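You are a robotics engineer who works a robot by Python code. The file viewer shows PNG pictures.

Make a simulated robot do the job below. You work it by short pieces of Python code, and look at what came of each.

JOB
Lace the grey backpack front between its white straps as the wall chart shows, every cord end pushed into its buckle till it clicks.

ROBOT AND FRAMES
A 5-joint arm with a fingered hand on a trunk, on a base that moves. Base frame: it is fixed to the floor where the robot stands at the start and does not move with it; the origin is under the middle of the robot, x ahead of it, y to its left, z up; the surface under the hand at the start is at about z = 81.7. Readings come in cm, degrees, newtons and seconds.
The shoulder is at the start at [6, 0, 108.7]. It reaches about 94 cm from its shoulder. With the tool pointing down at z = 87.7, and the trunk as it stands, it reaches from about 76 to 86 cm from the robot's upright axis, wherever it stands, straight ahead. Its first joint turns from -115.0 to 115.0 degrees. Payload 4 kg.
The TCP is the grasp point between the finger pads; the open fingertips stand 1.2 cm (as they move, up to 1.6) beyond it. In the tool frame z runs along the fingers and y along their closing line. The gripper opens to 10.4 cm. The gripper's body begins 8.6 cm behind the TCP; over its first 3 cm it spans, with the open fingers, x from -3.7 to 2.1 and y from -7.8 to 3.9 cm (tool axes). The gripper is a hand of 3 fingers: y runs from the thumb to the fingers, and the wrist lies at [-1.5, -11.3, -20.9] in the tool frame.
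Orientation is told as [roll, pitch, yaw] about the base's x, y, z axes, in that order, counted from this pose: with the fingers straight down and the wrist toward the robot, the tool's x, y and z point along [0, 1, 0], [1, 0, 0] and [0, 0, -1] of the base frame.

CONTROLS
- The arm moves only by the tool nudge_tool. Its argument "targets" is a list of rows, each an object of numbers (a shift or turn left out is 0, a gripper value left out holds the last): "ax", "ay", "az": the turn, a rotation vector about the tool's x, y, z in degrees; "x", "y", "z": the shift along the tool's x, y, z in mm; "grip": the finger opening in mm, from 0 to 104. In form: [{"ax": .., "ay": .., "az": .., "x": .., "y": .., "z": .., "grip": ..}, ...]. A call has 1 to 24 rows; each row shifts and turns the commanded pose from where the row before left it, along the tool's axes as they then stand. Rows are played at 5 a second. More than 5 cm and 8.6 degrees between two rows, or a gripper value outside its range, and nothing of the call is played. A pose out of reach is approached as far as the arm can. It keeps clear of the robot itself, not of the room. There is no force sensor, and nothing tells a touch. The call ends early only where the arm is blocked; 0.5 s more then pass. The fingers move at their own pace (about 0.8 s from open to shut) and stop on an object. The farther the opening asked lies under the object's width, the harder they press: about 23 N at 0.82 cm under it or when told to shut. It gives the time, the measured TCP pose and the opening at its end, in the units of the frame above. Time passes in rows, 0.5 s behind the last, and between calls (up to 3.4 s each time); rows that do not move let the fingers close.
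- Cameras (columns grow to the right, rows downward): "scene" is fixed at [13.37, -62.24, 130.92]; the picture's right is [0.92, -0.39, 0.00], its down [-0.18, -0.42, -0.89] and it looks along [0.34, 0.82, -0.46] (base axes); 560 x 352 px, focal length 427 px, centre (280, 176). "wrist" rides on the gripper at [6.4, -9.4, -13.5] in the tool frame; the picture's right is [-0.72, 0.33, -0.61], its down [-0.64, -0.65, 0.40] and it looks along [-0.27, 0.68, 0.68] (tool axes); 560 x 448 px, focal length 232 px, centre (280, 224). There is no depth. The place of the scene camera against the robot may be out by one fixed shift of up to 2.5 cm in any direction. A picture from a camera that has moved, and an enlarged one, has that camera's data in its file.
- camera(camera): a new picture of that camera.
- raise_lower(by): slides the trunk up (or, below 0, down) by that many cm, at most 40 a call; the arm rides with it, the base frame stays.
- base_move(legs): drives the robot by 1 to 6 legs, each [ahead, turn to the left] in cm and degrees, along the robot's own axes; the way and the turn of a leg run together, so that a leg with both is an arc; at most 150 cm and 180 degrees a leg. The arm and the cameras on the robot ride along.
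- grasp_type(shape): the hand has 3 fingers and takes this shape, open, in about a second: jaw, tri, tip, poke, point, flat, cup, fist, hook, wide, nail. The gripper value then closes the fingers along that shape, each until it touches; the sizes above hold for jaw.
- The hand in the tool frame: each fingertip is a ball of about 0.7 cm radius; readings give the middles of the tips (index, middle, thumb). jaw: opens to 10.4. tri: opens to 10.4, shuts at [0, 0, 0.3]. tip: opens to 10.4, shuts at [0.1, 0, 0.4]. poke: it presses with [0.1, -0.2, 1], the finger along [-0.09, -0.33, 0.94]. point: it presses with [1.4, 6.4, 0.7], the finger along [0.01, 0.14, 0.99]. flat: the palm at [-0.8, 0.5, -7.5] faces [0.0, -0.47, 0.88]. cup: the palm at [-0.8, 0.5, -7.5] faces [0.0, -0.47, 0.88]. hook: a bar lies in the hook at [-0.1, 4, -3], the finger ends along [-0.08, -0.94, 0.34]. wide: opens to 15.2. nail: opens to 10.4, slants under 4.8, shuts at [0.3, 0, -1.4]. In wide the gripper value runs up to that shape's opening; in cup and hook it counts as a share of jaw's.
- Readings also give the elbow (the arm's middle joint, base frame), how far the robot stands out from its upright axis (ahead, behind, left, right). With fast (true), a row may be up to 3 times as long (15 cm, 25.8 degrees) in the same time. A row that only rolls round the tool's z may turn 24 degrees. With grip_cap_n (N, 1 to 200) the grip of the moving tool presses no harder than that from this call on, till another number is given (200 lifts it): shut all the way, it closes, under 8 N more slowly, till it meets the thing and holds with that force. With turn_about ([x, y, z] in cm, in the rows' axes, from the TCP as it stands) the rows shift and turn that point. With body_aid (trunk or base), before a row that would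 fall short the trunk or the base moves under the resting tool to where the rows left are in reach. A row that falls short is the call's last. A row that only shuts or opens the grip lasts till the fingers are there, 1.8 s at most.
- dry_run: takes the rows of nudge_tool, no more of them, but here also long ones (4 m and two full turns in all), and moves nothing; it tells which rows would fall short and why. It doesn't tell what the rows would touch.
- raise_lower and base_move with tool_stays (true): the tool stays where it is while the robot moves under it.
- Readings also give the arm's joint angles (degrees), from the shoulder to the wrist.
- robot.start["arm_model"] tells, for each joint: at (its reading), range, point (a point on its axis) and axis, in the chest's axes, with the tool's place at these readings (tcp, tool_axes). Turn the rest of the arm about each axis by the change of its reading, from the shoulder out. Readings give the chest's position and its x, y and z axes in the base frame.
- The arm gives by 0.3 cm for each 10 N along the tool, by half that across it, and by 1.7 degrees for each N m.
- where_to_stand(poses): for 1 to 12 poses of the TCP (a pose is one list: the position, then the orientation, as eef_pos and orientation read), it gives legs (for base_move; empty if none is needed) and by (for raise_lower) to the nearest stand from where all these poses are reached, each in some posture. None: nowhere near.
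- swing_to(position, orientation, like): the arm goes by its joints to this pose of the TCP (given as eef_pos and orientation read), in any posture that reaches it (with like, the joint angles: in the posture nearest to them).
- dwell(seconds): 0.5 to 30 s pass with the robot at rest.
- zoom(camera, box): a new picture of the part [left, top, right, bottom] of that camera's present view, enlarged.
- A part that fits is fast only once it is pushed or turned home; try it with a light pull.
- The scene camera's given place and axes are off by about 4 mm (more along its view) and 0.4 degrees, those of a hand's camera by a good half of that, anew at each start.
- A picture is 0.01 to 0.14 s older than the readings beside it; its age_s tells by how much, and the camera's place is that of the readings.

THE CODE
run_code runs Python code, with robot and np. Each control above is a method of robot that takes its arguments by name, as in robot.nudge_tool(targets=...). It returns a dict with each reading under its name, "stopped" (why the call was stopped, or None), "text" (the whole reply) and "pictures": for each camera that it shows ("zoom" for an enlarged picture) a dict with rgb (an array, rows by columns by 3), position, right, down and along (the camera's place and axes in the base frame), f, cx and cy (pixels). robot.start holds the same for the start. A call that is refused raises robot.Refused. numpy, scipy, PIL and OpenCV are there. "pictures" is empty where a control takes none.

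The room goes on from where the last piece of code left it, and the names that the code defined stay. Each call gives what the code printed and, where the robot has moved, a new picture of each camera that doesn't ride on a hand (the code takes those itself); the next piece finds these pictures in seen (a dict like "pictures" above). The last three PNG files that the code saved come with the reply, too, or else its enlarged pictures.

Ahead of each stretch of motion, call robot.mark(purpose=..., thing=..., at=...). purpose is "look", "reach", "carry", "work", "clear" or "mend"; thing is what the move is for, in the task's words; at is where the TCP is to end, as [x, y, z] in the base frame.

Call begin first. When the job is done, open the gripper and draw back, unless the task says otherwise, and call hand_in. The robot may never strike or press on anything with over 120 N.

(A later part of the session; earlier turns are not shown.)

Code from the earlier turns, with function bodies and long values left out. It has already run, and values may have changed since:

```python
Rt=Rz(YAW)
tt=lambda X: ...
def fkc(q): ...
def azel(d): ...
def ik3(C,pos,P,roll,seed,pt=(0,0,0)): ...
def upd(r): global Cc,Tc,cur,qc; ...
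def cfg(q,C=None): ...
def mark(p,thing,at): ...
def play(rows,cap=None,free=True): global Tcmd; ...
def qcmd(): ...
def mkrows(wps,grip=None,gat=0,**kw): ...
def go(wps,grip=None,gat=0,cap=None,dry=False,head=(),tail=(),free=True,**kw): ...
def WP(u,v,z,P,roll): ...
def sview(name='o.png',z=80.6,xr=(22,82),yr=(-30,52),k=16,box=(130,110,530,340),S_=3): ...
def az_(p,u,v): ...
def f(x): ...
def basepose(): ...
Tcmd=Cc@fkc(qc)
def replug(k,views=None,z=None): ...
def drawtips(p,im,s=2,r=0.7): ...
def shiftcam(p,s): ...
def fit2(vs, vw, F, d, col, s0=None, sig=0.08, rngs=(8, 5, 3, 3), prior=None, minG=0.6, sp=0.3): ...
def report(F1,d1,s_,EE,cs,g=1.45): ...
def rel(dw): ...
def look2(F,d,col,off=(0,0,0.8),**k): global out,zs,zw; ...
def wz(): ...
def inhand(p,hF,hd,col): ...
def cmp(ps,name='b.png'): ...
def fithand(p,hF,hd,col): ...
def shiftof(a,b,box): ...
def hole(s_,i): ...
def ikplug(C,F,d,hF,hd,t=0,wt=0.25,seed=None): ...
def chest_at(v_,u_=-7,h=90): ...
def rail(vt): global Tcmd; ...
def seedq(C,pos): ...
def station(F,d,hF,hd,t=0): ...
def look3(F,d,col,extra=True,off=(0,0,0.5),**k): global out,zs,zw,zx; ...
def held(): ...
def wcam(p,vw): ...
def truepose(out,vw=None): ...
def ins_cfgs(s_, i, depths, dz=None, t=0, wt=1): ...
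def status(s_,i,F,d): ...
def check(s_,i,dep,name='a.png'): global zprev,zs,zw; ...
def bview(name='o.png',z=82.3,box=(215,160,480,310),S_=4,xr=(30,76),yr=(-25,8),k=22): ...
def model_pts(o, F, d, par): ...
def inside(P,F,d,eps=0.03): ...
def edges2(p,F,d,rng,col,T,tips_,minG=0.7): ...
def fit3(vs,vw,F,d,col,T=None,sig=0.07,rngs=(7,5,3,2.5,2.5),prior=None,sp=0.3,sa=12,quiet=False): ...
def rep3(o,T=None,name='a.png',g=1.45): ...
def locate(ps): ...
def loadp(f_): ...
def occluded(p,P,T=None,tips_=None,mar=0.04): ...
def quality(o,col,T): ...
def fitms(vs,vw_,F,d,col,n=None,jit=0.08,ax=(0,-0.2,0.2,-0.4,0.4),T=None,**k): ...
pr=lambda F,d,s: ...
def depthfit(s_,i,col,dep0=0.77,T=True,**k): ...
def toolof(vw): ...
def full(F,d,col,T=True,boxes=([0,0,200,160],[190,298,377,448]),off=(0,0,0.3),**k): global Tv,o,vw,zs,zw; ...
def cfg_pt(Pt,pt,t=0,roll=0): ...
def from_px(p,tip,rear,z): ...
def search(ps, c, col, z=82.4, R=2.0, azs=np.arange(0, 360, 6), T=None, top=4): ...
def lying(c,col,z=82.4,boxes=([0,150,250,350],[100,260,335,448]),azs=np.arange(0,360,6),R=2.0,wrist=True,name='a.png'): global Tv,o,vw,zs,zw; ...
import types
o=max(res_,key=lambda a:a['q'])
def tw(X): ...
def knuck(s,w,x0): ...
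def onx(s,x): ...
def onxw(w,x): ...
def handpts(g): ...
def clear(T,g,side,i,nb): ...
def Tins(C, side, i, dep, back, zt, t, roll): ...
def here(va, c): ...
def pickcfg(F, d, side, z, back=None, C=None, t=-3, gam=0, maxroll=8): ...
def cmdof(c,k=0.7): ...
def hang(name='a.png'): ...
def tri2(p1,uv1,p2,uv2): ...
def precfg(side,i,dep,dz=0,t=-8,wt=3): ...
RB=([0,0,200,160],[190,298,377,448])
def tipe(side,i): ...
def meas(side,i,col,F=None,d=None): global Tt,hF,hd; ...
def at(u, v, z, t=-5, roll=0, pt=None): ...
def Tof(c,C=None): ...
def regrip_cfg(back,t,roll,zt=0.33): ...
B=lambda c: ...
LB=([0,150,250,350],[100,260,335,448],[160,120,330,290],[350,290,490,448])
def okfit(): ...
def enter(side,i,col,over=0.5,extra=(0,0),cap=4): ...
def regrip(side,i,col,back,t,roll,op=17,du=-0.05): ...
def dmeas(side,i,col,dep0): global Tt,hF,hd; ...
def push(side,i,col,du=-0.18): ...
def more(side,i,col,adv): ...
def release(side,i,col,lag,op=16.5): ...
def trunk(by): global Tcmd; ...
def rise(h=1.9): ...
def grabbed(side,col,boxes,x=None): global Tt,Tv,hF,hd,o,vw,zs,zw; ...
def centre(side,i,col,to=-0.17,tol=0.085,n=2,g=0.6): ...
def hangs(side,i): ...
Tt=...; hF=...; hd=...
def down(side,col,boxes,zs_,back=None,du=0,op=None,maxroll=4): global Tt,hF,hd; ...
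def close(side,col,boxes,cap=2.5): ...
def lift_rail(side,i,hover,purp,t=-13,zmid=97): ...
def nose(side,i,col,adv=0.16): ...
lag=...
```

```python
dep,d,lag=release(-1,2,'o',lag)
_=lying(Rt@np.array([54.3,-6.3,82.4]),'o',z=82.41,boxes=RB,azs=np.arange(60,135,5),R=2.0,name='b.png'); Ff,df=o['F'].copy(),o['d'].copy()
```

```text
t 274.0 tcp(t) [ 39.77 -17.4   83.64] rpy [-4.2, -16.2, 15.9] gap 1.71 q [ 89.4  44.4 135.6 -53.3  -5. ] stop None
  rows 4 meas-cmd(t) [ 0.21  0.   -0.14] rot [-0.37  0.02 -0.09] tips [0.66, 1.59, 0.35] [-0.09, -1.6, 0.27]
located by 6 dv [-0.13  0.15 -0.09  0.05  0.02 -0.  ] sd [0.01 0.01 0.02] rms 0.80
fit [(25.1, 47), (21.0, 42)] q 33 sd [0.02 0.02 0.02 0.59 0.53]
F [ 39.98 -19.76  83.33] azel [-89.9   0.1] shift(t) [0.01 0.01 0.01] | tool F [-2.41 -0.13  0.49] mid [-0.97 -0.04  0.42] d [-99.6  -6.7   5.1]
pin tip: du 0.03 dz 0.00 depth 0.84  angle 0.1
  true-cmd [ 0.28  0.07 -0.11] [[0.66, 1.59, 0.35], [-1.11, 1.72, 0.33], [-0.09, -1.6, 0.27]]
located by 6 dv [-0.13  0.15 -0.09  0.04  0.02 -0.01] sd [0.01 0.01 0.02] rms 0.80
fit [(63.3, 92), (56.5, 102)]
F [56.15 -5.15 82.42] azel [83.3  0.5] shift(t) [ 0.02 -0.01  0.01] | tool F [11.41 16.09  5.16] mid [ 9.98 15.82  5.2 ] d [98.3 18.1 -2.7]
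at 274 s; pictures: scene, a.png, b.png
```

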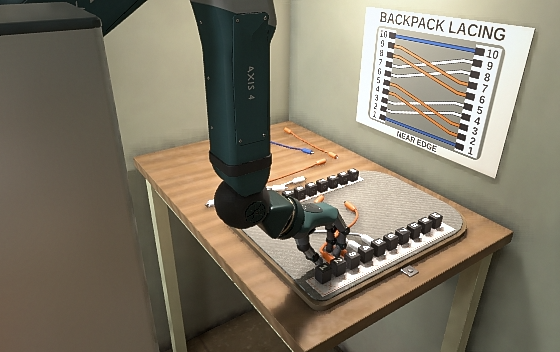

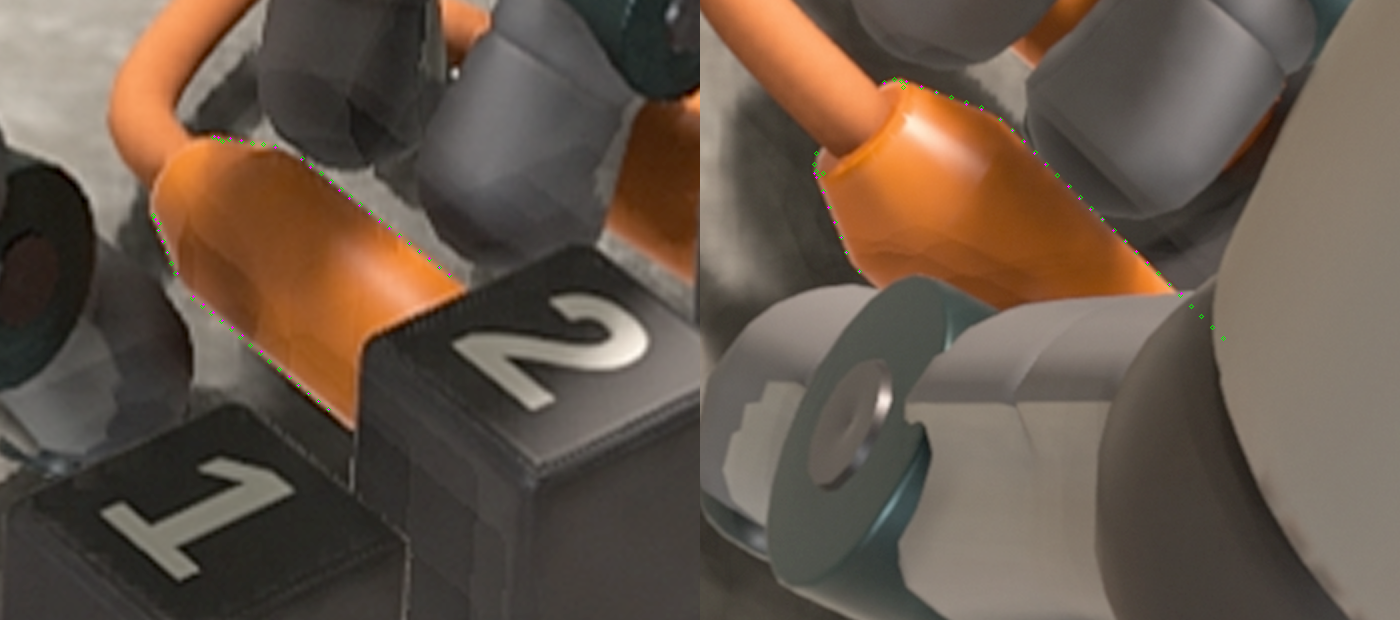

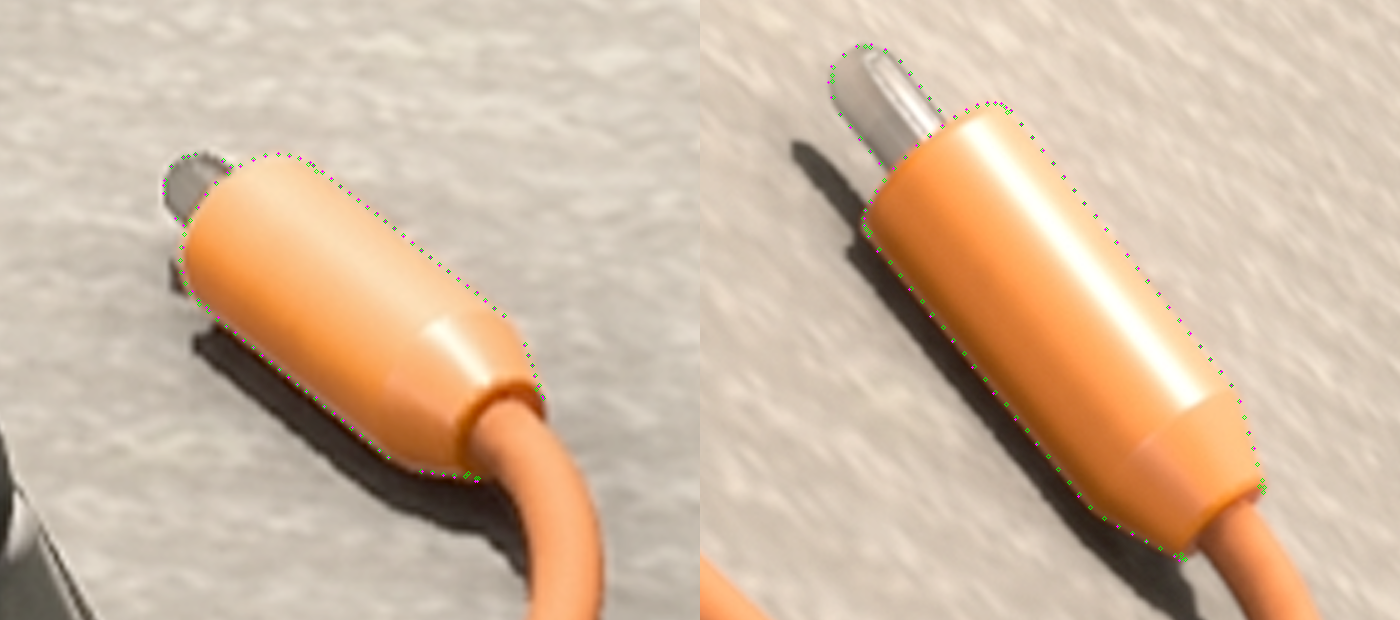

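```python
def to_plug(va,F,d,side,col,zs_,from_thing,thing,boxes,zh=86.6,op=20,azr=12):
    global hF,hd,Tt
    cp=pickcfg(F,d,side,zs_,C=chest_at(va),maxroll=4); ch=cp.copy(); ch[2]=zh
    mark('clear',from_thing,rise())
    c1=rise(2.2); c2=here(va,ch); c1b=(c1+c2)/2; c1b[2]=max(zh,86.8)+0.5
    go([c1,c1b,c2],grip=op,gat=1)
    mark('reach',thing,cp); rail(va)
    a=azel(tt(d))[0]; hF,hd,Tt=lying(F-1.3*d,col,z=zs_-0.57,boxes=boxes,azs=np.arange(a-azr,a+azr+1,4),R=0.8)
LB2=([0,0,250,200],[0,150,250,350],[100,260,335,448],[350,290,490,448])
to_plug(-6.3,Ff,df,1,'o',82.98,'orange cord end in R2','free plug of the orange cord for L4',LB2)
if okfit():
    down(1,'o',LB2,82.96)
    if okfit() and abs((hF-1.45*hd)[1])<0.4: close(1,'o',LB2)
```

```text
pick roll 0 in-hand yaw -0.2 err 0.00
t 275.9 tcp(t) [ 55.86 -25.16  86.51] rpy [0.0, -3.3, 4.5] gap 1.91 q [96.7 48.4 97.8 -6.5  0. ] stop None
  rows 8 meas-cmd(t) [-0.01  0.23 -0.09] rot [-0.31  0.02 -0.24] tips [0.62, 1.67, 0.38] [-0.03, -1.83, 0.32]
base [-6.98 -5.91 90.21] asked -6.3 0.9 meas-cmd [-0.03  0.07 -0.25]
t 277.7 tcp(t) [55.94 -5.61 86.52] rpy [0.0, -3.6, 5.4] gap 1.91 q [96.7 48.3 98.  -6.8  0. ] stop None
located by 19 dv [ 0.08  0.07 -0.03  0.02 -0.04 -0.03] sd [0.   0.   0.01] rms 0.64
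fit [(50.8, 92), (46.3, 92)]
F [56.16 -5.13 82.4 ] azel [83.  -0.1] shift(t) [-0. -0. -0.] | tool F [ 0.39 -0.1   4.23] mid [-1.06 -0.11  4.23] d [100.    1.    0.1]
pick roll 0 in-hand yaw -0.2 err 0.00
t 278.6 tcp(t) [55.95 -6.22 83.03] rpy [0.0, -3.4, 4.8] gap 1.91 q [97.3 53.2 96.  -9.8  0. ] stop None
  rows 4 meas-cmd(t) [-0.02  0.24  0.07] rot [-0.41  0.05 -0.21] tips [0.62, 1.67, 0.38] [-0.03, -1.83, 0.32]
located by 14 dv [ 0.09  0.05 -0.08  0.01 -0.05 -0.08] sd [0.   0.   0.01] rms 0.63
fit [(42.2, 67), (57.0, 100)] q 74 sd [0.01 0.01 0.01 0.25 0.27]
F [56.17 -5.13 82.39] azel [82.5 -0.6] shift(t) [ 0. -0. -0.] | tool F [ 1.16 -0.07  0.69] mid [-0.29 -0.08  0.67] d [100.    0.7   1. ]
[56.04 -6.29 83.08] [55.97 -6.46 82.96] [[0.62, 1.67, 0.38], [-1.08, 1.68, 0.37], [-0.03, -1.83, 0.32]]
t 279.7 tcp(t) [55.95 -6.2  83.03] rpy [0.0, -3.4, 4.8] gap 0.75 q [97.3 53.2 95.9 -9.6  0. ] stop None
  rows 1 meas-cmd(t) [-0.02  0.26  0.07] rot [-0.41  0.05 -0.21] tips [0.69, 0.77, 0.42] [-0.02, -1.55, 0.3]
located by 16 dv [ 0.09  0.04 -0.08 -0.04 -0.04 -0.08] sd [0.   0.   0.01] rms 0.62
fit [(29.8, 55), (48.6, 87)] q 57 sd [0.01 0.01 0.02 0.26 0.31]
fit [(31.6, 55), (47.8, 87)] q 58 sd [0.01 0.01 0.01 0.26 0.3 ]
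fit [(13.0, 49), (11.8, 73)] q 7 sd [0.02 0.01 0.02 0.39 0.5 ]
F [55.95 -5.09 82.37] azel [82.  -0.5] shift(t) [ 0.01 -0.    0.01] | tool F [ 1.15 -0.3   0.7 ] mid [-0.3  -0.32  0.68] d [100.    1.5   0.9]
[56.06 -6.26 83.09] [55.97 -6.46 82.96] [[0.69, 0.77, 0.42], [-1.06, 0.89, 0.37], [-0.02, -1.55, 0.3]]
at 280 s; pictures: scene, a.png
```

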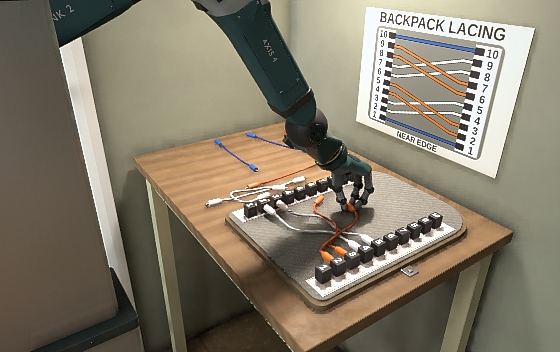

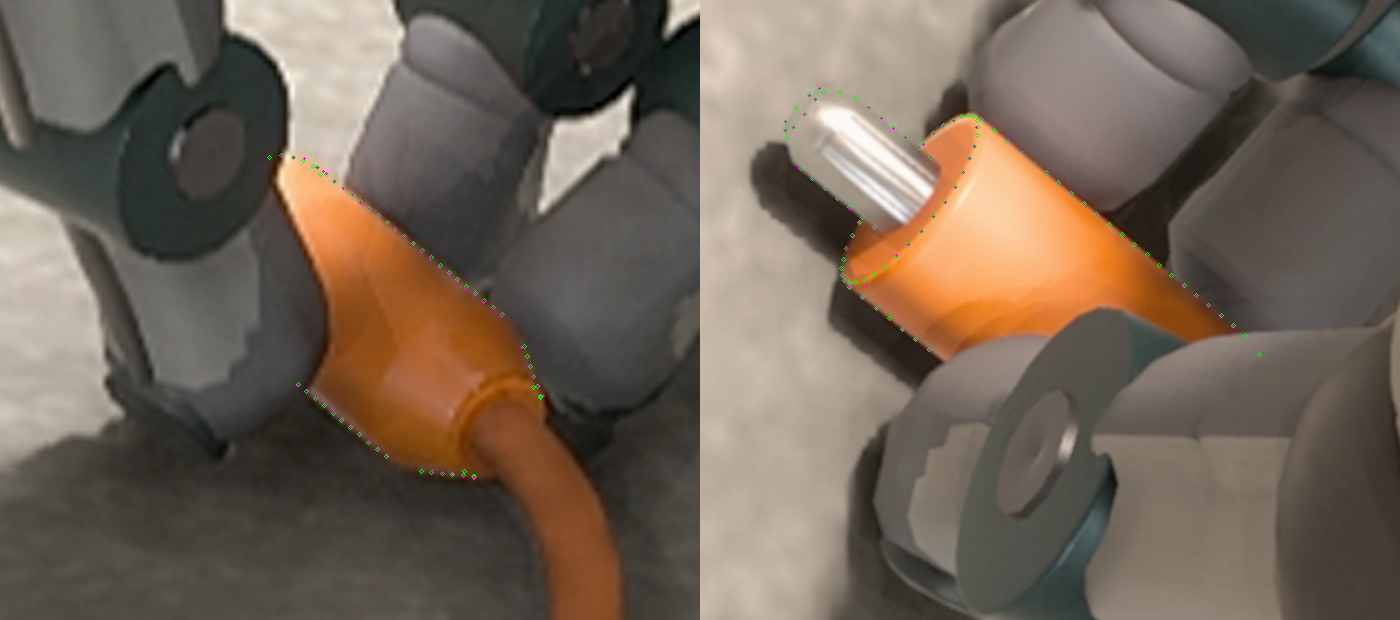

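```python
c5,c6=precfg(1,4,-0.8,1.8,t=-1),precfg(1,4,-0.45,-0.1,t=-1); print(precfg.m,tt(c6[:3]),c6[3:])
mark('carry','orange cord end to buckle L4',c6)
r=go([rel(Rt@[-0.8,0.2,2.0]),WP(51,-3.8,87,141,0),c5,c6],step=1.8)
meas(1,4,'o'); mark('work','orange cord end into buckle L4',rel(Rt@[0,1.2,-0.3]))
if centre(1,4,'o',tol=0.09,g=0.7): enter(1,4,'o',over=0.42)
```

```text
1.7919328464901472 [46.6  -0.27 83.97] [142.01  -1.52]
t 282.8 tcp(t) [46.57 -0.23 83.96] rpy [-1.0, -1.1, 11.4] gap 0.7 q [ 92.   43.4 116.2 -17.7  -1.6] stop None
  rows 10 meas-cmd(t) [-0.03  0.05 -0.01] rot [-0.11 -0.06 -0.15] tips [0.51, 0.84, 0.32] [-0.02, -1.55, 0.3]
located by 20 dv [-0.01 -0.05 -0.02  0.12  0.04  0.02] sd [0.   0.01 0.01] rms 0.63
fit [(28.3, 55), (38.1, 77)] q 47 sd [0.01 0.01 0.01 0.29 0.36]
F [46.34  0.92 83.2 ] azel [87.3 -0.7] shift(t) [ 0. -0.  0.] | tool F [ 1.15 -0.27  0.69] mid [-0.3  -0.32  0.7 ] d [99.9  3.8 -0.4]
pin tip: du 0.03 dz -0.14 depth -0.40  angle 2.8
  true-cmd [-0.01  0.04 -0.05] [[0.51, 0.84, 0.32], [-1.06, 0.89, 0.37], [-0.02, -1.55, 0.3]]
t 283.6 tcp(t) [46.7  -0.02 83.9 ] rpy [-1.0, -1.5, 11.5] gap 0.63 q [ 91.7  43.3 116.3 -18.1  -1.5] stop None
  rows 1 meas-cmd(t) [ 0.11  0.01 -0.15] rot [-0.48 -0.05  0.03] tips [0.51, 0.84, 0.32] [-0.02, -1.55, 0.3]
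located by 20 dv [ 0.08  0.05 -0.18  0.17  0.02 -0.03] sd [0.   0.01 0.01] rms 0.77
fit [(25.5, 57), (43.3, 74)] q 49 sd [0.01 0.01 0.02 0.29 0.37]
F [46.46  1.1  83.27] azel [88.5 -1. ] shift(t) [ 0. -0.  0.] | tool F [ 1.12 -0.27  0.72] mid [-0.33 -0.31  0.72] d [100.    2.1   0.1]
pin tip: du 0.13 dz -0.07 depth -0.22  angle 1.8
  true-cmd [ 0.12  0.02 -0.04] [[0.51, 0.84, 0.32], [-1.06, 0.89, 0.37], [-0.02, -1.55, 0.3]]
t 284.1 tcp(t) [46.51  0.05 84.04] rpy [-1.0, -1.3, 11.5] gap 0.63 q [ 91.7  43.1 116.5 -17.9  -1.5] stop None
  rows 1 meas-cmd(t) [-0.01  0.03 -0.05] rot [-0.28 -0.05  0.08] tips [0.51, 0.84, 0.32] [-0.02, -1.55, 0.3]
located by 20 dv [ 0.08 -0.02 -0.05  0.01  0.05 -0.1 ] sd [0.   0.01 0.01] rms 0.65
fit [(23.4, 57), (39.7, 73)] q 44 sd [0.02 0.01 0.02 0.36 0.46]
F [46.37  1.14 83.32] azel [87.6 -2.1] shift(t) [ 0.01 -0.    0.  ] | tool F [ 1.1  -0.25  0.75] mid [-0.35 -0.3   0.72] d [99.9  3.6  2.2]
pin tip: du 0.06 dz -0.04 depth -0.18  angle 3.2
  true-cmd [0.09 0.04 0.01] [[0.51, 0.84, 0.32], [-1.06, 0.89, 0.37], [-0.02, -1.55, 0.3]]
t 285.0 tcp(t) [46.57  0.45 83.91] rpy [-0.8, -1.4, 12.0] gap 0.67 q [ 91.1  43.2 116.6 -18.2  -1.4] stop None
  rows 3 meas-cmd(t) [ 0.11 -0.17 -0.19] rot [-0.38  0.14  0.22] tips [0.55, 0.92, 0.48] [-0.08, -1.4, 0.38]
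located by 20 dv [-0.06 -0.07  0.03  0.03 -0.05 -0.04] sd [0.   0.01 0.01] rms 0.65
fit [(26.3, 57), (35.7, 64)] q 44 sd [0.01 0.01 0.02 0.28 0.32]
F [46.39  1.48 83.26] azel [88.  -1.3] shift(t) [ 0.01 -0.    0.  ] | tool F [ 0.96 -0.19  0.75] mid [-0.49 -0.24  0.74] d [99.9  3.9  0.8]
pin tip: du 0.07 dz -0.08 depth 0.16  angle 2.4
  true-cmd [ 0.11 -0.08 -0.06] [[0.55, 0.92, 0.48], [-1.06, 0.89, 0.37], [-0.08, -1.4, 0.38]]
at 285 s; pictures: scene, a.png
```

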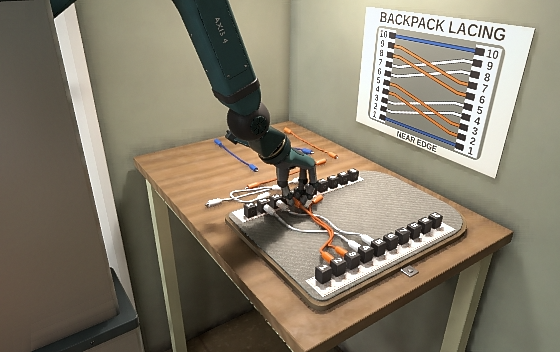

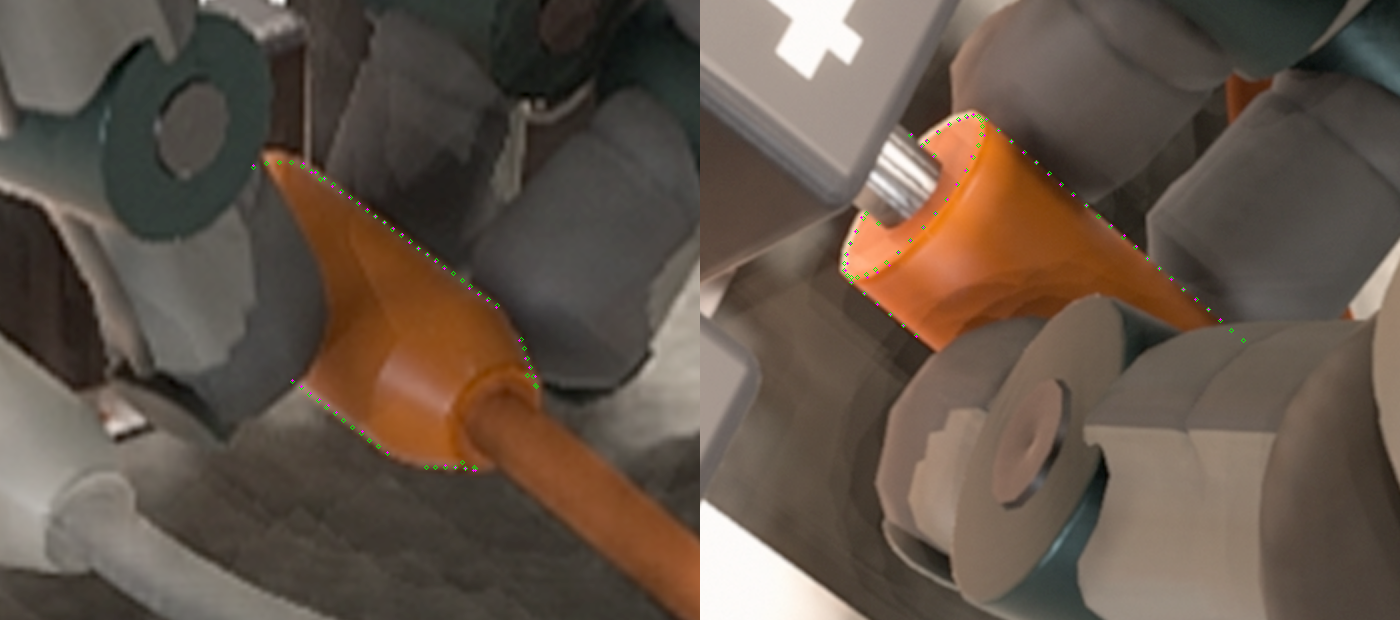

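```python
def regrip(side,i,col,back,t,roll,op=17,du=-0.05):
    b=0.6*(Tt[:3,3]-Tcmd[:3,3]); b=Rt@(tt(b)*[1,0,1]); y=(hF-1.45*hd)[1]
    H,dH=hole(side,i); X=o['F']-back*(0.5*o['d']+0.5*dH)+Rt@[du,0,0]; q,e=ik3(Cc,X,143+t,roll,qc,pt=(0,0,0.33)); c=cfg(q)
    print('clear',clear(Cc@fkc(q),0.7+op/20,side,i,(-1,1))); c[:3]-=b
    cm=cfg(qcmd())*0.35+c*0.65; cm[2]+=0.08; wp=[cm,c]
    if abs(y)>0.17: wp=[rel(Rt@[y,0,0])]+wp; op+=1
    go(wp,step=0.35,astep=3,ease=False,head=[dict(grip=op)],free=False); meas(side,i,col,o['F'],o['d'])
nose(1,4,'o',0.1)
regrip(1,4,'o',1.85,1,4)
if hangs(1,4): dep,d,lag=push(1,4,'o',du=-0.22)
```

```text
t 285.7 tcp(t) [46.53  0.67 84.04] rpy [-0.9, -1.4, 12.3] gap 0.77 q [ 91.   43.2 116.6 -18.2  -1.5] stop None
  rows 1 meas-cmd(t) [ 0.04 -0.03 -0.03] rot [-0.38  0.    0.06] tips [0.51, 0.85, 0.39] [-0.08, -1.4, 0.38]
located by 20 dv [ 0.19 -0.05  0.05  0.12  0.01 -0.19] sd [0.   0.01 0.01] rms 0.80
fit [(26.1, 57), (33.9, 57)] q 43 sd [0.01 0.01 0.02 0.3  0.35]
F [46.37  1.56 83.28] azel [87.1 -2. ] shift(t) [0. 0. 0.] | tool F [ 0.89 -0.18  0.75] mid [-0.55 -0.27  0.72] d [99.8  5.8  2. ]
pin tip: du 0.06 dz -0.07 depth 0.24  angle 3.5
  true-cmd [ 0.06 -0.02 -0.02] [[0.51, 0.85, 0.39], [-1.06, 0.89, 0.37], [-0.08, -1.4, 0.38]]
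clear {'buckle': 1.4, -1: 0.07, 1: -0.12}
t 287.8 tcp(t) [46.22 -0.24 83.5 ] rpy [2.5, 0.6, 6.6] gap 1.92 q [ 92.3  43.5 116.1 -15.9   4. ] stop None
  rows 5 meas-cmd(t) [-0.03  0.06 -0.16] rot [-0.48  0.13 -0.1 ] tips [0.63, 1.63, 0.38] [0.1, -1.53, 0.32]
located by 17 dv [-0.05 -0.15 -0.12  0.04 -0.01 -0.06] sd [0.   0.01 0.01] rms 0.76
fit [(27.6, 57), (38.2, 78)] q 46 sd [0.01 0.01 0.01 0.33 0.41]
F [46.32  1.59 83.37] azel [87.7  1.7] shift(t) [ 0.01 -0.    0.  ] | tool F [ 1.73 -0.05  0.3 ] mid [0.28 0.03 0.28] d [99.9 -5.2  1.2]
pin tip: du -0.00 dz 0.07 depth 0.27  angle 2.9
  true-cmd [-0.04  0.15 -0.06] [[0.63, 1.63, 0.38], [-1.09, 1.62, 0.39], [0.1, -1.53, 0.32]]
t 288.9 tcp(t) [46.11 -0.12 83.55] rpy [2.5, 0.6, 6.6] gap 0.73 q [ 92.2  43.6 115.9 -15.9   4. ] stop None
  rows 2 meas-cmd(t) [-0.16  0.17 -0.15] rot [-0.48  0.16 -0.12] tips [0.61, 1.14, 0.46] [-0.01, -1.3, 0.37]
t 290.1 tcp(t) [46.27  0.66 83.75] rpy [2.4, 0.7, 7.8] gap 0.41 q [ 91.2  43.5 115.9 -15.6   3.8] stop None
  rows 5 meas-cmd(t) [ 0.13 -0.2  -0.01] rot [-0.38  0.06 -0.07] tips [0.54, 1.02, 0.37] [-0.19, -0.93, 0.3]
located by 20 dv [-0.07 -0.04 -0.01 -0.01  0.04  0.06] sd [0.   0.01 0.01] rms 0.73
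fit [(21.2, 39), (16.4, 28)] q 28 sd [0.02 0.03 0.02 0.54 0.67]
F [46.36  2.18 83.33] azel [89.3 -0.8] shift(t) [0. 0. 0.] | tool F [ 1.46 -0.02  0.42] mid [0.01 0.07 0.34] d [99.7 -6.   5.6]
pin tip: du 0.02 dz -0.01 depth 0.86  angle 1.1
  true-cmd [ 0.14 -0.16 -0.08] [[0.54, 1.02, 0.37], [-1.2, 1.12, 0.34], [-0.19, -0.93, 0.3]]
at 290 s; pictures: scene, a.png
```

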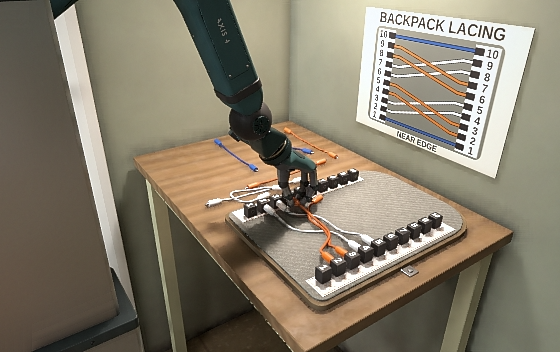

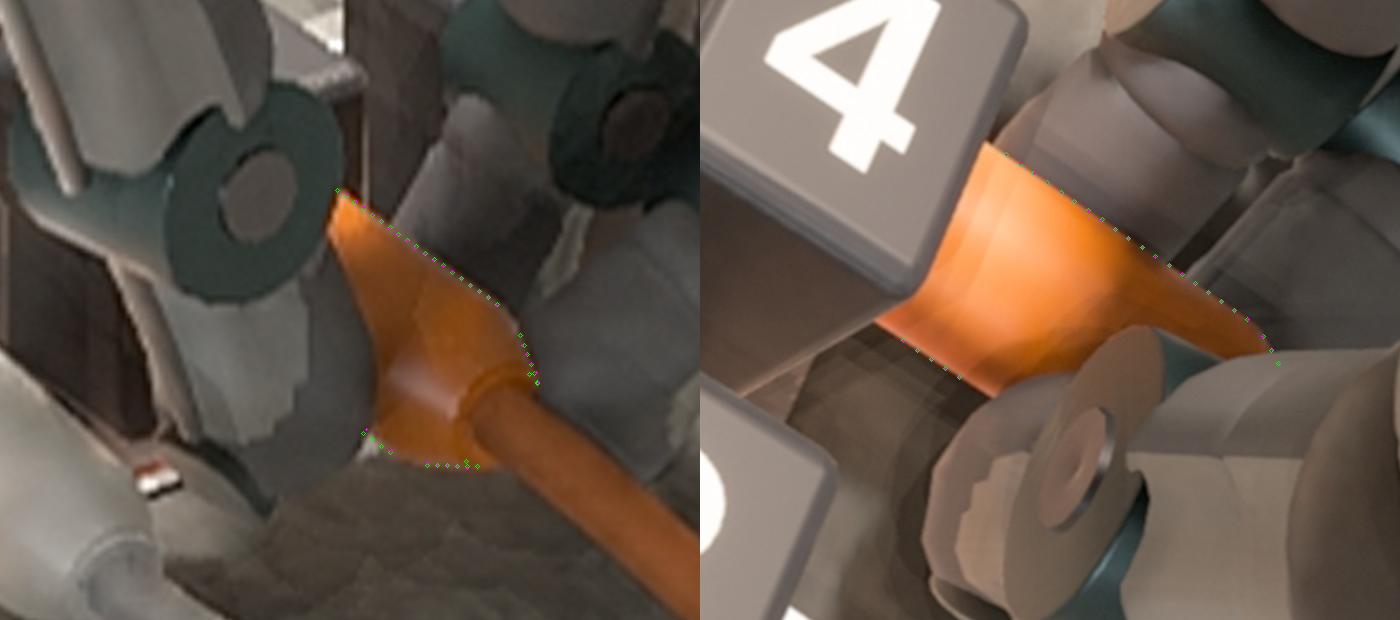

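```python
lag[1]-=0.12
dep,d,lag=release(1,4,'o',lag)
if dep>0.78:
    mark('clear','orange cord end in L4',rise())
    c2=WP(53.0,-0.3,86.4,140,0); c1=rise(2.3)
    r=go([c1,WP(49.5,0,86.9,141.5,1),c2],grip=40,gat=2)
    hF,hd,Tt=lying(Rt@np.array([52.3,-0.4,82.4]),'o',z=82.41,boxes=LB,azs=np.arange(0,80,5),R=1.5); bview('b.png')
```

```text
t 291.8 tcp(t) [46.26  0.63 83.74] rpy [2.3, 0.8, 7.5] gap 1.78 q [ 91.4  43.5 115.8 -15.6   4. ] stop None
  rows 4 meas-cmd(t) [ 0.05  0.16 -0.02] rot [-0.28 -0.14 -0.11] tips [0.56, 1.58, 0.35] [-0.11, -1.67, 0.26]
located by 19 dv [ 0.03  0.03  0.02 -0.02 -0.02 -0.08] sd [0.   0.01 0.01] rms 0.73
fit [(30.5, 60), (23.6, 40)] q 39 sd [0.01 0.02 0.02 0.44 0.51]
F [46.35  2.17 83.38] azel [89.4 -0.3] shift(t) [0.01 0.   0.  ] | tool F [ 1.48 -0.05  0.37] mid [0.04 0.04 0.3 ] d [99.7 -6.4  4.6]
pin tip: du 0.00 dz 0.05 depth 0.85  angle 0.7
  true-cmd [ 0.08  0.21 -0.08] [[0.56, 1.58, 0.35], [-1.04, 1.59, 0.47], [-0.11, -1.67, 0.26]]
t 293.1 tcp(t) [53.08  0.01 86.15] rpy [0.2, -3.3, 10.2] gap 3.88 q [ 91.7  45.7 104.9 -11.    0.1] stop None
  rows 4 meas-cmd(t) [ 0.08  0.31 -0.25] rot [-0.31  0.2  -0.03] tips [0.58, 2.75, 0.37] [0.07, -2.87, 0.38]
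located by 22 dv [ 0.01 -0.05  0.01  0.03  0.04  0.01] sd [0.   0.   0.01] rms 0.58
fit [(55.1, 90), (46.4, 89)]
F [53.22  0.18 82.4 ] azel [17.2  0.2] shift(t) [-0. -0. -0.] | tool F [ 0.24 -0.1   3.85] mid [-0.23 -1.47  3.77] d [32.3 94.5  5.2]
at 293 s; pictures: scene, a.png, b.png
```

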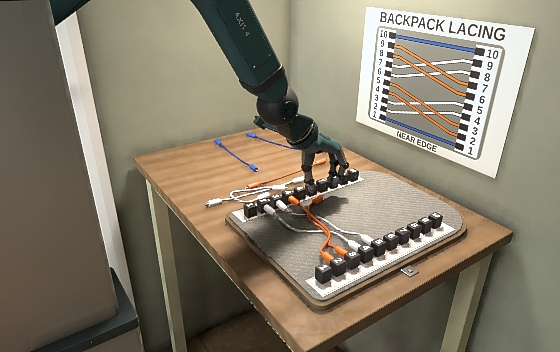

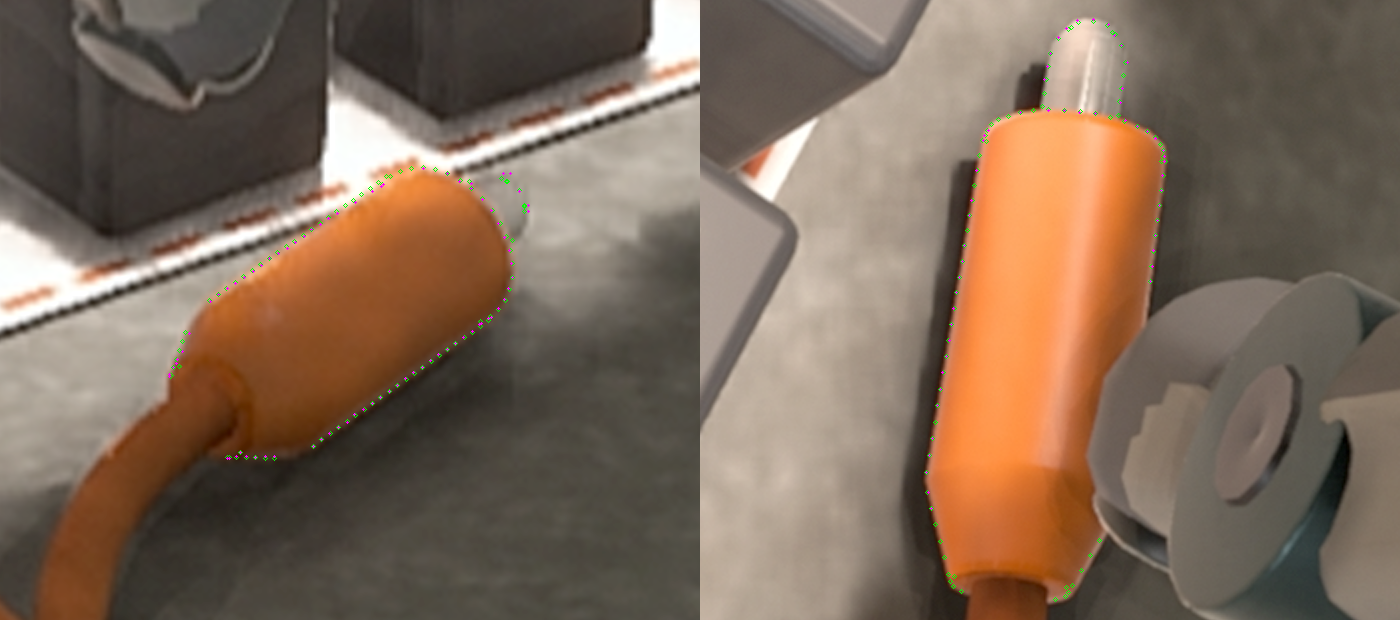

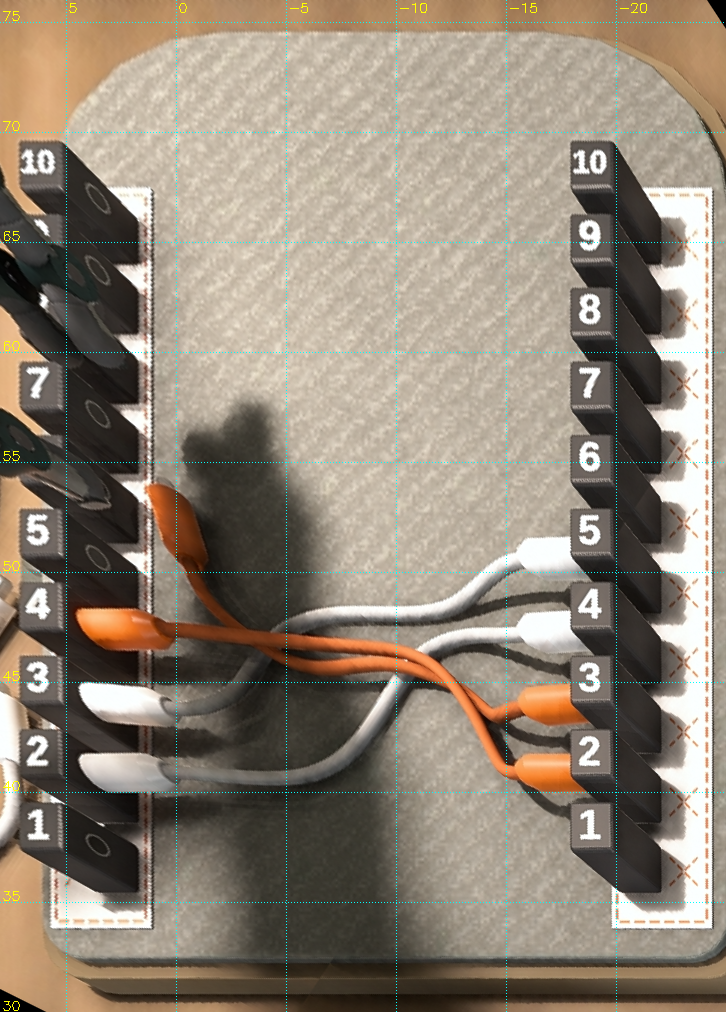

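```python
def TH(u,v,z,op,roll=3,t=-3):
    c=cfg_pt([u,v,z],[0.05,-(0.82+op/20),0.33],t,roll); c[2]=z; return c
b=np.r_[Rt@[0.03,0.22,0.02],0,0]
wp=[TH(49.98,0.62,84.6,40),TH(49.98,0.62,83.17,40)]
mark('mend','free orange plug, turn it crosswise',TH(52.2,-2.6,83.17,40))
r=go([c-b for c in wp],step=1.2,free=False)
wp=[TH(53.0+2.88*np.cos(np.radians(a)),0.15+2.88*np.sin(np.radians(a)),83.17,40) for a in (195,215,235,255)]
r=go([c-b for c in wp],step=0.7,ease=False,free=False)
hF,hd,Tt=lying(Rt@np.array([53.4,-1.2,82.4]),'o',z=82.41,boxes=LB,azs=np.arange(20,130,5),R=2.0); print(tt(Tt[:3,3]),cur['fingertips'])
```

```text
t 294.3 tcp(t) [52.65  0.16 82.92] rpy [1.8, -3.0, 8.1] gap 3.91 q [ 91.6  49.7 104.3 -14.2   2.9] stop None
  rows 4 meas-cmd(t) [-0.09 -0.   -0.23] rot [-0.04 -0.13 -0.07] tips [0.58, 2.75, 0.37] [0.07, -2.87, 0.38]
t 296.3 tcp(t) [54.85 -3.17 83.04] rpy [1.7, -3.3, 5.1] gap 3.91 q [ 94.7  51.7  99.4 -11.4   2.8] stop None
  rows 7 meas-cmd(t) [-0.15  0.07 -0.11] rot [-0.35 -0.22 -0.16] tips [0.58, 2.75, 0.37] [0.07, -2.87, 0.38]
located by 16 dv [ 0.06  0.02 -0.02  0.09  0.03 -0.04] sd [0.   0.   0.01] rms 0.49
Traceback (most recent call last):
  File "code47", line 71, in fit3
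    EE=[edges2(p,x[:3],dirv(*x[3:5]),rng*(k if rng>3 else np.sqrt(k)),col,T,tp) for p,k in zip(cam(x),ks)]
        ~~~~~~^^^^^^^^^^^^^^^^^^^^^^^^^^^^^^^^^^^^^^^^^^^^^^^^^^^^^^^^^^^^^^^^^
  File "code47", line 49, in edges2
    Hb=hull(p,F,d,profs(DIM)[0]); sd0=sdist(Hb,uv); flip=sdist(Hb,uv+N)<sd0; N[flip]*=-1
  File "code9", line 14, in hull
    uv=proj(p,rings(F,d,prof)); return uv[ConvexHull(uv).vertices]
              ~~~~~^^^^^^^^^^
  File "code9", line 10, in rings
    return np.concatenate([F+d*s+r*(np.outer(np.cos(TH),a)+np.outer(np.sin(TH),b)) for s,r in prof])
                                             ~~~~~~^^^^
TypeError: loop of ufunc does not support argument 0 of type function which has no callable cos method
at 296 s; pictures: scene, 1165_zoom.png, 1166_zoom.png, 1167_zoom.png
```

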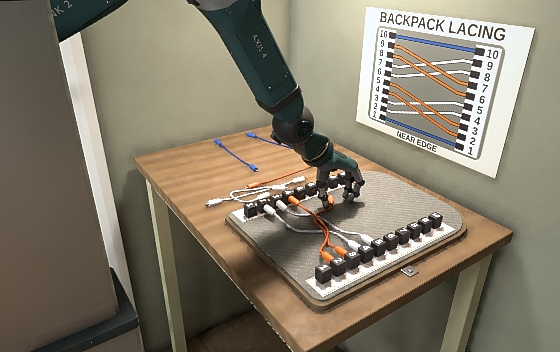

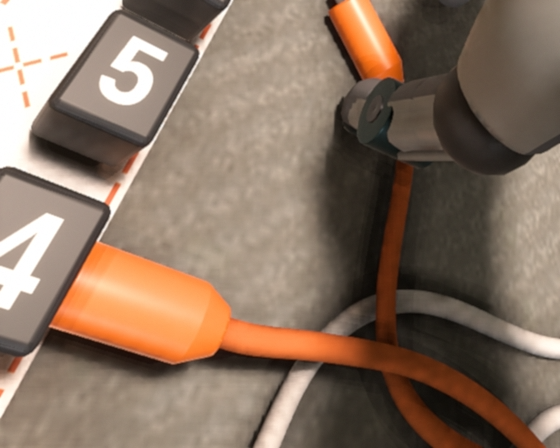

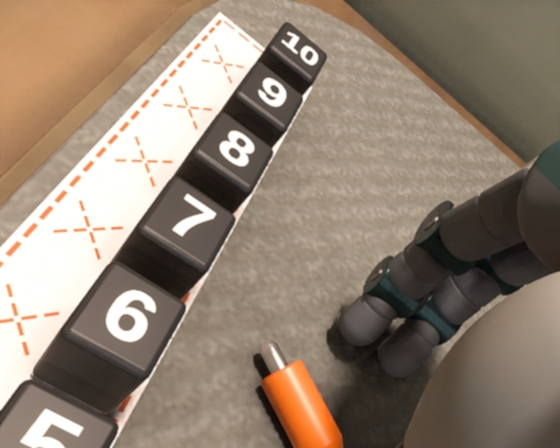

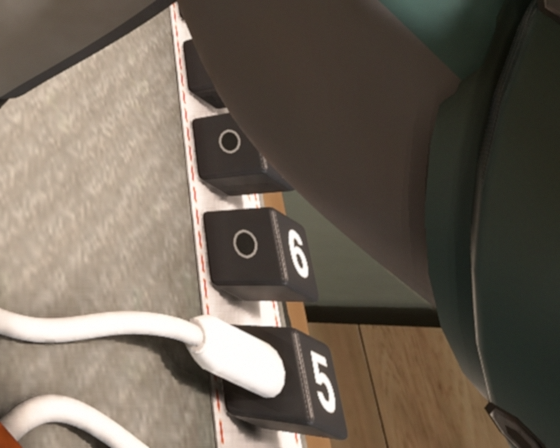

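```python
THUMB=TH; TH=np.linspace(0,2*np.pi,48,endpoint=False)
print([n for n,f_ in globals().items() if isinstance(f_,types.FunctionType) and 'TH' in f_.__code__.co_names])
hF,hd,Tt=lying(Rt@np.array([53.6,-1.6,82.4]),'o',z=82.41,boxes=LB,azs=np.arange(20,130,5),R=2.0); print(tt(Tt[:3,3]),cur['fingertips']); bview('b.png')
```

```text
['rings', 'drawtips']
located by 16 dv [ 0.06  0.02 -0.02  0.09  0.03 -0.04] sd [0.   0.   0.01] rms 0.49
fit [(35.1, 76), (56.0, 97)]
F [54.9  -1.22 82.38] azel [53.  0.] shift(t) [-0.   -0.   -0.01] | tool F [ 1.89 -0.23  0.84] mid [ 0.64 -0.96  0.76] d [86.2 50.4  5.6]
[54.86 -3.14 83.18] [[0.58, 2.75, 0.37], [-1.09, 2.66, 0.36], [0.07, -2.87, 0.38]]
at 296 s; pictures: a.png, b.png
```

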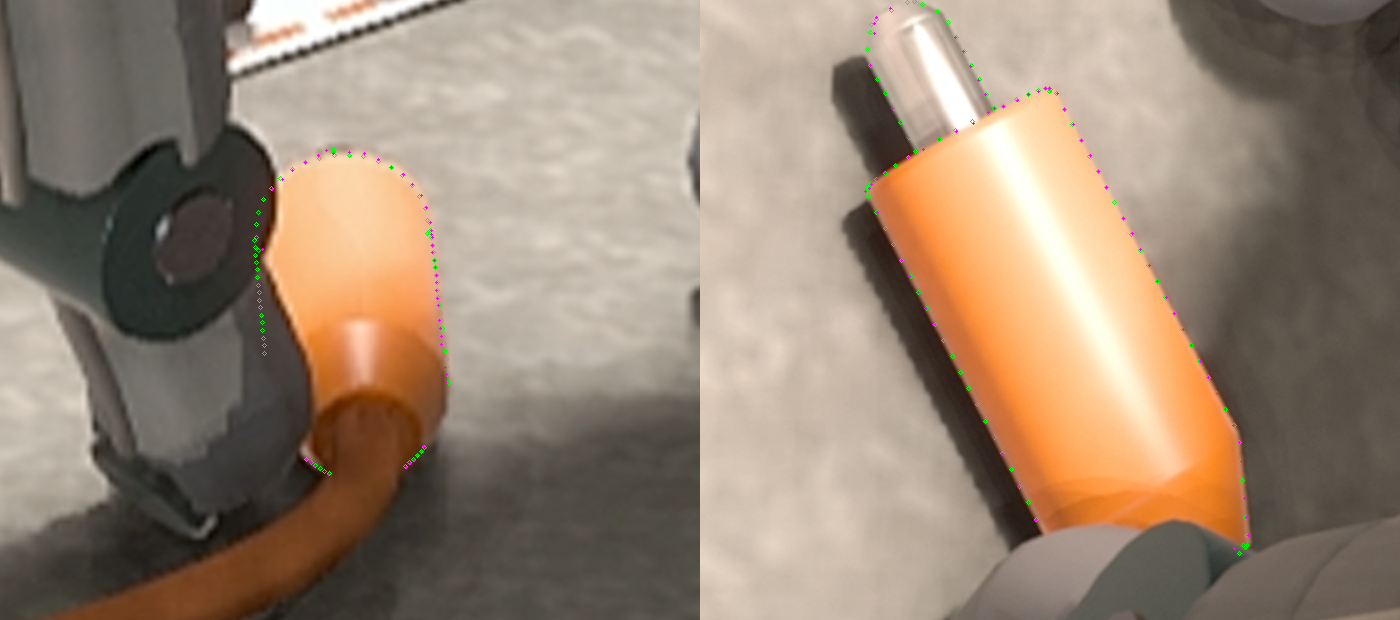

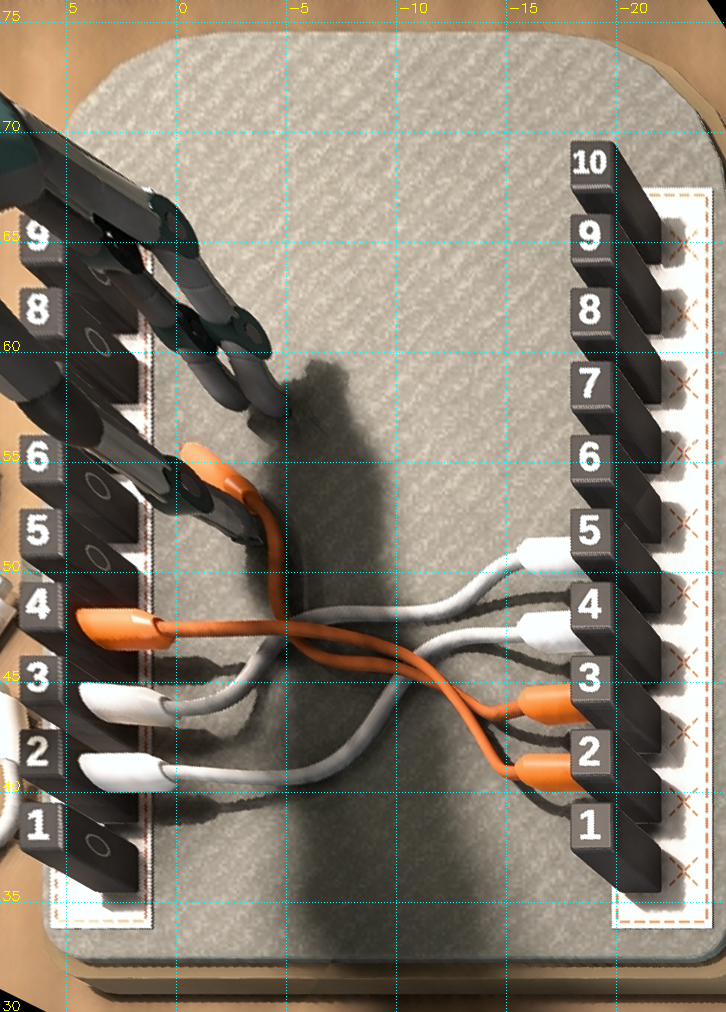

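```python
rows=mkrows([rel(Rt@[-0.72,0.65,-0.06])],step=0.35,ease=False)
for a,g_ in zip(rows,(34,28,23)): a['grip']=g_
r=play(rows+[dict(grip=0)],cap=3,free=False)
hF,hd,Tt=lying(Rt@np.array([54.15,-2.3,82.4]),'o',z=82.41,boxes=LB,azs=np.arange(45,100,4),R=1.0); print(tt(Tt[:3,3]),cur['fingertips'])
```

```text
t 298.3 tcp(t) [54.11 -2.55 83.14] rpy [1.8, -3.3, 5.8] gap 1.17 q [ 94.1  51.1 100.8 -12.3   2.9] stop None
  rows 4 meas-cmd(t) [-0.16  0.04  0.05] rot [-0.34 -0.12 -0.31] tips [0.61, 1.32, 0.45] [0.02, -1.61, 0.28]
located by 16 dv [-0.01 -0.01 -0.09  0.05  0.01 -0.02] sd [0.   0.01 0.01] rms 0.51
fit [(33.5, 61), (41.9, 83)]
F [54.76 -1.02 82.39] azel [67.1  0.2] shift(t) [ 0. -0. -0.] | tool F [1.43 0.28 0.82] mid [ 0.05 -0.14  0.76] d [95.7 28.8  4.4]
[54.29 -2.44 83.15] [[0.61, 1.32, 0.45], [-1.11, 0.96, 0.46], [0.02, -1.61, 0.28]]
at 298 s; pictures: scene, a.png
```

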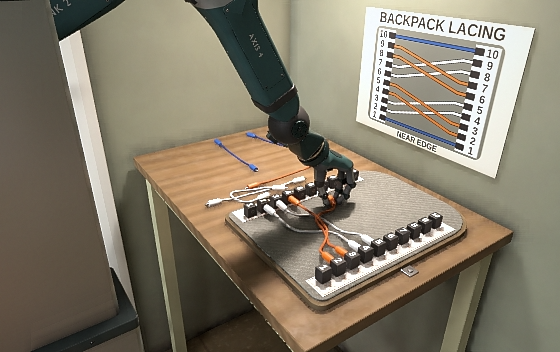

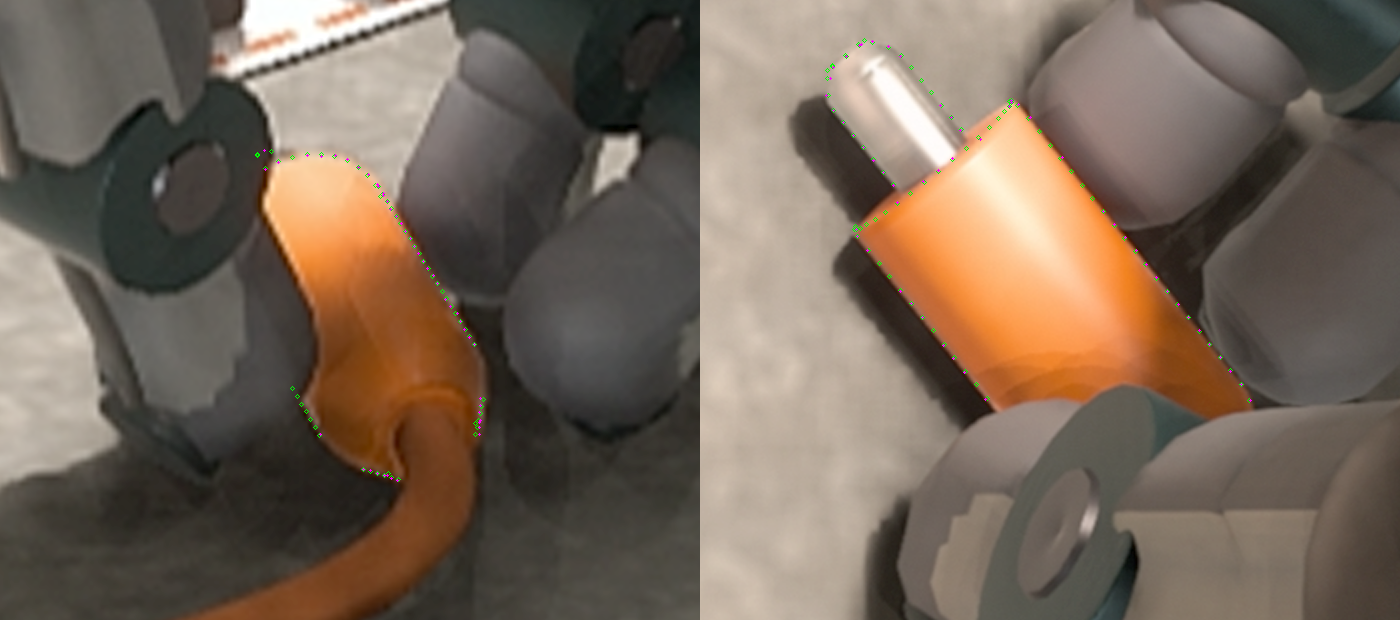

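```python
b=np.r_[Rt@[0.0,0.12,0.03],0,0]
r=go([WP(54.9,-2.5,83.55,140,-2)-b,WP(56.6,-2.5,83.75,140,-12)-b,WP(55.6,-2.4,83.65,140,-16)-b,WP(54.8,-2.3,83.35,140,-16)-b],step=0.9,astep=5,free=False,tail=[dict(grip=20)])
hF,hd,Tt=lying(Rt@np.array([54.9,-2.2,82.4]),'o',z=82.41,boxes=LB,azs=np.arange(55,110,4),R=1.2); print(tt(Tt[:3,3]),cur['fingertips']); bview('b.png')
```

```text
t 300.7 tcp(t) [54.71 -2.42 83.38] rpy [-10.4, -2.3, 22.1] gap 1.94 q [ 92.8  51.2  99.3 -10.9 -16.2] stop None
  rows 8 meas-cmd(t) [-0.09  0.    0.06] rot [-0.48 -0.19 -0.08] tips [0.59, 1.79, 0.45] [-0.05, -1.87, 0.29]
located by 23 dv [0.15 0.02 0.07 0.1  0.03 0.04] sd [0.   0.   0.01] rms 0.71
fit [(31.5, 54), (63.8, 98)]
F [54.8  -1.11 82.39] azel [87.7 -0.4] shift(t) [ 0.01 -0.01  0.  ] | tool F [1.36 0.23 0.74] mid [-0.03 -0.09  0.97] d [ 96.3  21.7 -16. ]
[54.76 -2.35 83.35] [[0.59, 1.79, 0.45], [-1.09, 1.74, 0.45], [-0.05, -1.87, 0.29]]
at 301 s; pictures: scene, a.png, b.png
```

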